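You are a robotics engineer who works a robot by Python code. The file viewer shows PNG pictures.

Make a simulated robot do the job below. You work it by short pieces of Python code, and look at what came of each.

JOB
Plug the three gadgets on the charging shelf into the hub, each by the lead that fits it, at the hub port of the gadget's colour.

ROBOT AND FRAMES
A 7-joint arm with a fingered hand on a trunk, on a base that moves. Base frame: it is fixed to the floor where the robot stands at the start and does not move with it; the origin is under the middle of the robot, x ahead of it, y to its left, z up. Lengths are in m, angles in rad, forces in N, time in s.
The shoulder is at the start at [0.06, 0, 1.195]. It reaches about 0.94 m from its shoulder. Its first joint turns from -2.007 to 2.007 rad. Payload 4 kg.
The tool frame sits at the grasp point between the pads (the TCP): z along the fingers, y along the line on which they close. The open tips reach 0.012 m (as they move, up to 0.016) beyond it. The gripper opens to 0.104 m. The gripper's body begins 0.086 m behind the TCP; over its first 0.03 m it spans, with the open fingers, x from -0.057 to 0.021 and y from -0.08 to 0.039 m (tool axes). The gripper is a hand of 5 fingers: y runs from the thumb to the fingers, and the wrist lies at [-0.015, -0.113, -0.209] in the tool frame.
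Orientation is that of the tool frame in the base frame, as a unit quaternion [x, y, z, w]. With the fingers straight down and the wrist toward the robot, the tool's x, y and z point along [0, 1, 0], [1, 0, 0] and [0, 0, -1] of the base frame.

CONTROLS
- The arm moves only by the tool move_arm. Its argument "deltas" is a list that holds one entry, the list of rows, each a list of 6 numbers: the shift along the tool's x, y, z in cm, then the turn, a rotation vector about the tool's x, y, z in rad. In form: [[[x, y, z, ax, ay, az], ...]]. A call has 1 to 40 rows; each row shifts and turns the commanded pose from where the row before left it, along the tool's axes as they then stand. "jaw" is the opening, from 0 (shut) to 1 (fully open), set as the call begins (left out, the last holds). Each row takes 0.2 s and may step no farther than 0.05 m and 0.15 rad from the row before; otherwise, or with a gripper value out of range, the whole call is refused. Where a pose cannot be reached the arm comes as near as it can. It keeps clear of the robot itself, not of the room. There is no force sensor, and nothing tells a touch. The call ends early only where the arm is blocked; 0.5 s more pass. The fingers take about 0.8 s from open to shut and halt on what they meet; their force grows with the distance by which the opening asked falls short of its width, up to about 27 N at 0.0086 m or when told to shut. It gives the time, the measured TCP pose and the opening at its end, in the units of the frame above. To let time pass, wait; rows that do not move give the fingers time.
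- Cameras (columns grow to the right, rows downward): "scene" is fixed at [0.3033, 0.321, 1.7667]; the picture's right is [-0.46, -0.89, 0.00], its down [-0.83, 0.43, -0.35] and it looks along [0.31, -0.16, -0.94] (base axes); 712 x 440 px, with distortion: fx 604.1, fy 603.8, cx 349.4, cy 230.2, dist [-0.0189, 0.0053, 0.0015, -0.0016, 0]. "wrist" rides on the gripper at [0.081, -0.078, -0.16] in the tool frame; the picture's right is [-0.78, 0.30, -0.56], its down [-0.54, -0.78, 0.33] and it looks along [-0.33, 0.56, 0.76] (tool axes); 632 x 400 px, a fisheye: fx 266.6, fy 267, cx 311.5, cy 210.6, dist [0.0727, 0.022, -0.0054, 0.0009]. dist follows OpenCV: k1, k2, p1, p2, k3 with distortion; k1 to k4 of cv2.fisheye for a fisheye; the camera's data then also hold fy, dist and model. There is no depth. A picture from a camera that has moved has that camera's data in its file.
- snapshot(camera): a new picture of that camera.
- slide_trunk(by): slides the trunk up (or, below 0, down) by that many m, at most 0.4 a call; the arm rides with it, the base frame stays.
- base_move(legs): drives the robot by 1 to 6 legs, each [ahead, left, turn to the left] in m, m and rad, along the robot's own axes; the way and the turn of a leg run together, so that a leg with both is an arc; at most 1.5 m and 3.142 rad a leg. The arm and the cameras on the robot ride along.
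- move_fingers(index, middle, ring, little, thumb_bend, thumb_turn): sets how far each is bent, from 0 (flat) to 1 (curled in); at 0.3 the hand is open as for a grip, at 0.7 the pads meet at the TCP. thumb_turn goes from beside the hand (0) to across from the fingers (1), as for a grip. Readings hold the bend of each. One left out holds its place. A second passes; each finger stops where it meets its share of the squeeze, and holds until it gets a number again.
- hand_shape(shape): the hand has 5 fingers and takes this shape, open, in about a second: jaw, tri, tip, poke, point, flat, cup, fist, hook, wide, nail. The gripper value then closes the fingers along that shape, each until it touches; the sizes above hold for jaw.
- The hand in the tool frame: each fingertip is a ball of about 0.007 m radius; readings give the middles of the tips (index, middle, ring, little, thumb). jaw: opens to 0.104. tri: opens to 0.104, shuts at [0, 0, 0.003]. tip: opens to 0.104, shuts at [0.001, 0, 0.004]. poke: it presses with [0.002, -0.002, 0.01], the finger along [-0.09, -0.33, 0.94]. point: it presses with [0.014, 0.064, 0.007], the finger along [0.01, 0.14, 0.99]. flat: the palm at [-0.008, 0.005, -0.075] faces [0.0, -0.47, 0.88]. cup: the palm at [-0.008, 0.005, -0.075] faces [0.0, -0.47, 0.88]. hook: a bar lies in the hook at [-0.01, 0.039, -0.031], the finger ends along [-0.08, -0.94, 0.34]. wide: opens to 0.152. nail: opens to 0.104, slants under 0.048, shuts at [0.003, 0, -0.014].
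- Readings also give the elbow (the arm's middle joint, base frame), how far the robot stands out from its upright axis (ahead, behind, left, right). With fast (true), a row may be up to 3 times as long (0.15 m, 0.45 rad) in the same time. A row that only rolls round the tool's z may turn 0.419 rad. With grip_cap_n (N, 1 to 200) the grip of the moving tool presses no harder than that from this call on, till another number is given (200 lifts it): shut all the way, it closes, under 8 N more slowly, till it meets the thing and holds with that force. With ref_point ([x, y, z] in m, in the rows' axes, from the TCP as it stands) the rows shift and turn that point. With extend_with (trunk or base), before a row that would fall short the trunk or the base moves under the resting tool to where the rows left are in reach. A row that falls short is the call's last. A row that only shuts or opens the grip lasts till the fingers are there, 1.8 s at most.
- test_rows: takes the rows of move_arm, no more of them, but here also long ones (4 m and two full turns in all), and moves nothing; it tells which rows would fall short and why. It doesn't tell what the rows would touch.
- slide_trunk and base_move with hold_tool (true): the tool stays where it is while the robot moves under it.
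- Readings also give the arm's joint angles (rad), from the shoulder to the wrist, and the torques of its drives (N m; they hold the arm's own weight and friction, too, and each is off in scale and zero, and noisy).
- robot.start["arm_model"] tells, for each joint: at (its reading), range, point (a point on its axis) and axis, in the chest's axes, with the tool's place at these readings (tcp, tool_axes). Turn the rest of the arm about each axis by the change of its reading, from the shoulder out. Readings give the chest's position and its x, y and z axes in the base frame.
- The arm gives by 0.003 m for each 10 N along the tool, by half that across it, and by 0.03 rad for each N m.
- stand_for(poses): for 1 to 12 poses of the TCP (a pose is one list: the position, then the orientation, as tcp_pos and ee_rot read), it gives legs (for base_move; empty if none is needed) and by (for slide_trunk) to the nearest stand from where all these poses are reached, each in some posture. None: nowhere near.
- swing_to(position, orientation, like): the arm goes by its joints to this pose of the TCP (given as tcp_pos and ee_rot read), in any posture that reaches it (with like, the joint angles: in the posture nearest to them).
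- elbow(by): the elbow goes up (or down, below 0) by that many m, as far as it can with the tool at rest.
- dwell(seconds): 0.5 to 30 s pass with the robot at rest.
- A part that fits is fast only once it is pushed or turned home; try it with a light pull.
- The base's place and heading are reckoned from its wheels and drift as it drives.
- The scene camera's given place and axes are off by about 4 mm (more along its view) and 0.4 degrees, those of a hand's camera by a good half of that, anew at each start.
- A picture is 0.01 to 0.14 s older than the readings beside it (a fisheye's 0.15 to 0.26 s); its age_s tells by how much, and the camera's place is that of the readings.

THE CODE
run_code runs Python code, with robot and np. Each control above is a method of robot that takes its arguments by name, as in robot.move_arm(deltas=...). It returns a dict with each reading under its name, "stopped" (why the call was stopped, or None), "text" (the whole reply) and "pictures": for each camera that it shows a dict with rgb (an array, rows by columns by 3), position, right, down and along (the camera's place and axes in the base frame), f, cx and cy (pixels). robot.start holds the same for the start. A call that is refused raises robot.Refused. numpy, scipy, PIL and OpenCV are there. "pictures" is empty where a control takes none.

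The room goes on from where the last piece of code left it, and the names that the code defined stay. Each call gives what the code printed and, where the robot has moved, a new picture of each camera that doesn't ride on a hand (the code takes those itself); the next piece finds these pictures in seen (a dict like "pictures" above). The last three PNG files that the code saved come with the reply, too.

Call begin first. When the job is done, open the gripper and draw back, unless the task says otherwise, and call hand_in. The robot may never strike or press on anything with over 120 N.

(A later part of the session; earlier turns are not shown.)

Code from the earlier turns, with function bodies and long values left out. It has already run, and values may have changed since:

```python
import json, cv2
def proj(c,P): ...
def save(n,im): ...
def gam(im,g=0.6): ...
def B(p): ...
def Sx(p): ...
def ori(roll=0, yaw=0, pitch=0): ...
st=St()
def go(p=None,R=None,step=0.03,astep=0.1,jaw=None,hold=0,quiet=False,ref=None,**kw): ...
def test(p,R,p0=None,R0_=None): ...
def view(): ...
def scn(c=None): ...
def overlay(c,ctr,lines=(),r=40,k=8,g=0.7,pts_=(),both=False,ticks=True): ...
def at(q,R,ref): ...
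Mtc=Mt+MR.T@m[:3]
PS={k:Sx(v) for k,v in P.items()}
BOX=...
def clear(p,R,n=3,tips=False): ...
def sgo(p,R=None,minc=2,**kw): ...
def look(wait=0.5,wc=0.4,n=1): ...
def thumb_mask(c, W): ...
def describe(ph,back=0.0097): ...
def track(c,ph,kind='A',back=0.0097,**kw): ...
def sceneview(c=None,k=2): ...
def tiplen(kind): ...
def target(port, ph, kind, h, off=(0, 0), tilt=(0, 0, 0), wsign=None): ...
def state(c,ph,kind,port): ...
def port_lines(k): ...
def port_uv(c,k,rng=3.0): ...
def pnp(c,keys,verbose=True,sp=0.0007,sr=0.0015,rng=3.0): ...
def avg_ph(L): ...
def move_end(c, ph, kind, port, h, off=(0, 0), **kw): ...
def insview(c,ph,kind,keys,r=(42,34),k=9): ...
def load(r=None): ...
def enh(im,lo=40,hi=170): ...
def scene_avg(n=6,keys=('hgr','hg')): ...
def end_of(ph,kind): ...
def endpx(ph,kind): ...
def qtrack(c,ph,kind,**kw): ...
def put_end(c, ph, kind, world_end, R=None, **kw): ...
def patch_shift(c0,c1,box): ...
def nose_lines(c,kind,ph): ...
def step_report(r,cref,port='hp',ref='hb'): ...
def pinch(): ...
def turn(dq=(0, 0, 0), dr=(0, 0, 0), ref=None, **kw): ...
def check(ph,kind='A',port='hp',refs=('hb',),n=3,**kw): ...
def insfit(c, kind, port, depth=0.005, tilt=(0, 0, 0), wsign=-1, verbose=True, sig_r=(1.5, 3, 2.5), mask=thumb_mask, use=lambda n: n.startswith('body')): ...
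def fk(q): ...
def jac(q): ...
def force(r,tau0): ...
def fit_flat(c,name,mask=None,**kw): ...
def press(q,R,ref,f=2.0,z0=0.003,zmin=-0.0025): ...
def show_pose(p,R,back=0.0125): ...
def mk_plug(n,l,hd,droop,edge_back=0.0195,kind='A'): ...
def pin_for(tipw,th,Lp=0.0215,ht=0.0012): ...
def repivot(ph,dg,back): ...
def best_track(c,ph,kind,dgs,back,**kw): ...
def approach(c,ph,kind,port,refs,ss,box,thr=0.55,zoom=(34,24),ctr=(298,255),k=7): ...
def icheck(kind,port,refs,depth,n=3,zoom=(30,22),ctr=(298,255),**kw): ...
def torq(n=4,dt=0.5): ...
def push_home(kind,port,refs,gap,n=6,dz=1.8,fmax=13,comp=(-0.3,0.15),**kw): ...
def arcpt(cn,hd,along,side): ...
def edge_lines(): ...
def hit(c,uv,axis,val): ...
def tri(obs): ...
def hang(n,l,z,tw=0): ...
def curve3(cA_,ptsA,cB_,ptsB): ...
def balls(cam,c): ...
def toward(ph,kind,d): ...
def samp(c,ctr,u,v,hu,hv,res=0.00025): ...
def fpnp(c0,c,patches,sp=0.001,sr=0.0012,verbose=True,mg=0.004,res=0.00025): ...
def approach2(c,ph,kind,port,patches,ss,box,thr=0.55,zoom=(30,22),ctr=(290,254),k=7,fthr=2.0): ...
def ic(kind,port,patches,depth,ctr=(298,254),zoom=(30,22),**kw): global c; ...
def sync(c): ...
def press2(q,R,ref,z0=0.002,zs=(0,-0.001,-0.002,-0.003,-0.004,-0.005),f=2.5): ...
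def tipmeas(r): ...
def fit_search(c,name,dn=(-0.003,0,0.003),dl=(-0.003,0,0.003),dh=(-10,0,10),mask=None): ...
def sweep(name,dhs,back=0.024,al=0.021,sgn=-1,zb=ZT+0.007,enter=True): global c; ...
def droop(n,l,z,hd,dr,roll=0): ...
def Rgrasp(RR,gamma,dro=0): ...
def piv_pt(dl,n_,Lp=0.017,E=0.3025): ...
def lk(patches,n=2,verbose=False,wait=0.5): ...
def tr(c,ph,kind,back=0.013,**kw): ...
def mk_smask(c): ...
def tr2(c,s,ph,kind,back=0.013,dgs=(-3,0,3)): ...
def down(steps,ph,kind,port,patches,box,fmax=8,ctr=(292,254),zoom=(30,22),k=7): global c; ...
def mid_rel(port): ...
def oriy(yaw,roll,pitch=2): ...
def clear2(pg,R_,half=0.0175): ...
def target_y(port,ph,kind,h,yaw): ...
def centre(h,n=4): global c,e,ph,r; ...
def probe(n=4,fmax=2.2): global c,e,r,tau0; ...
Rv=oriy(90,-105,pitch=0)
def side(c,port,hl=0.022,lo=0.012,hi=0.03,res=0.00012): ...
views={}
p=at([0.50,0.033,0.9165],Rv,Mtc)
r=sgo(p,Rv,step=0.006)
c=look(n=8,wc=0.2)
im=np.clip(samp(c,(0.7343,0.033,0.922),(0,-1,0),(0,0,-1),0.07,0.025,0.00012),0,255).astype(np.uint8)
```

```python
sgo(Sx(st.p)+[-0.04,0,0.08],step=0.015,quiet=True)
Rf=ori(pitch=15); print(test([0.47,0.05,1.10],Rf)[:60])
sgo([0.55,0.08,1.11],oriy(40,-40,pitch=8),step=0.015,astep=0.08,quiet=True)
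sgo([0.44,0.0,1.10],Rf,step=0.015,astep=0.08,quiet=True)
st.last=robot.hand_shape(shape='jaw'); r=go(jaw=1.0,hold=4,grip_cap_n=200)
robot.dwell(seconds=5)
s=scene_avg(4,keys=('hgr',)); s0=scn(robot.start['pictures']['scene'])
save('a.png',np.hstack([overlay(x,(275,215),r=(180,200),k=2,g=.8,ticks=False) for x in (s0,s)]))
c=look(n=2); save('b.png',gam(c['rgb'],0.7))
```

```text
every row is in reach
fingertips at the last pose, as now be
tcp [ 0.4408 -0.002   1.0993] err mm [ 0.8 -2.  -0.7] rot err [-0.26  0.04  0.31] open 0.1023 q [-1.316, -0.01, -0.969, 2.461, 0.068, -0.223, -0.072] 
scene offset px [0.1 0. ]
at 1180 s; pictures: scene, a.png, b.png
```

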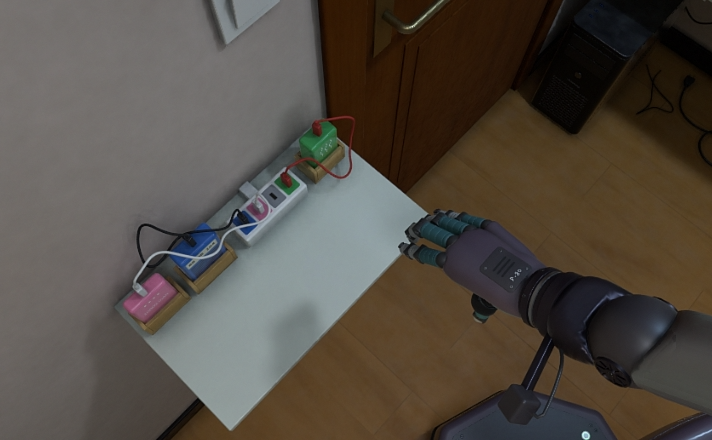

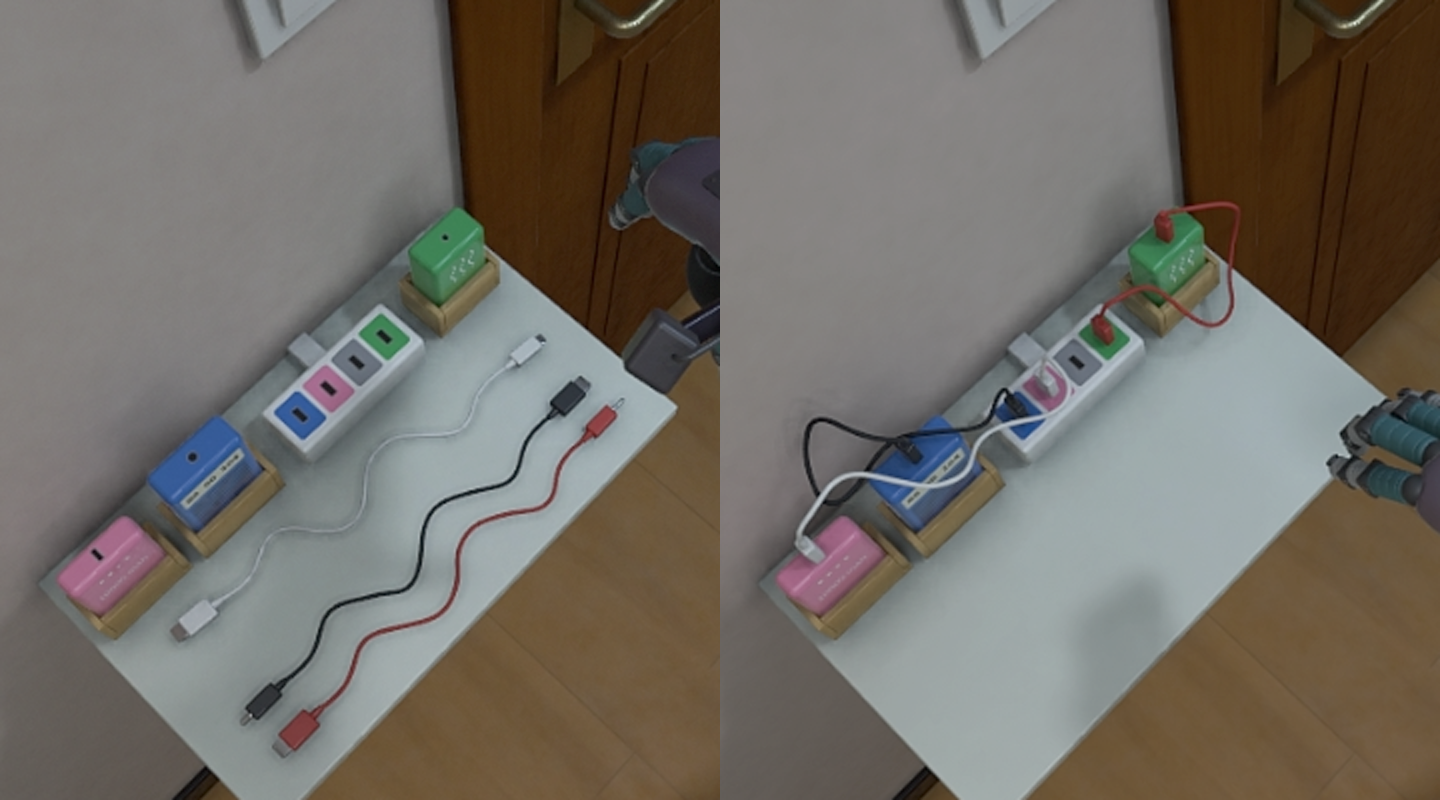

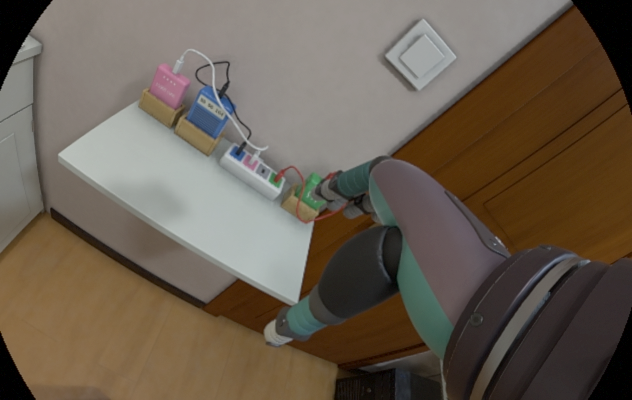

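Request:
hand_in()

```text
Handed in.
```

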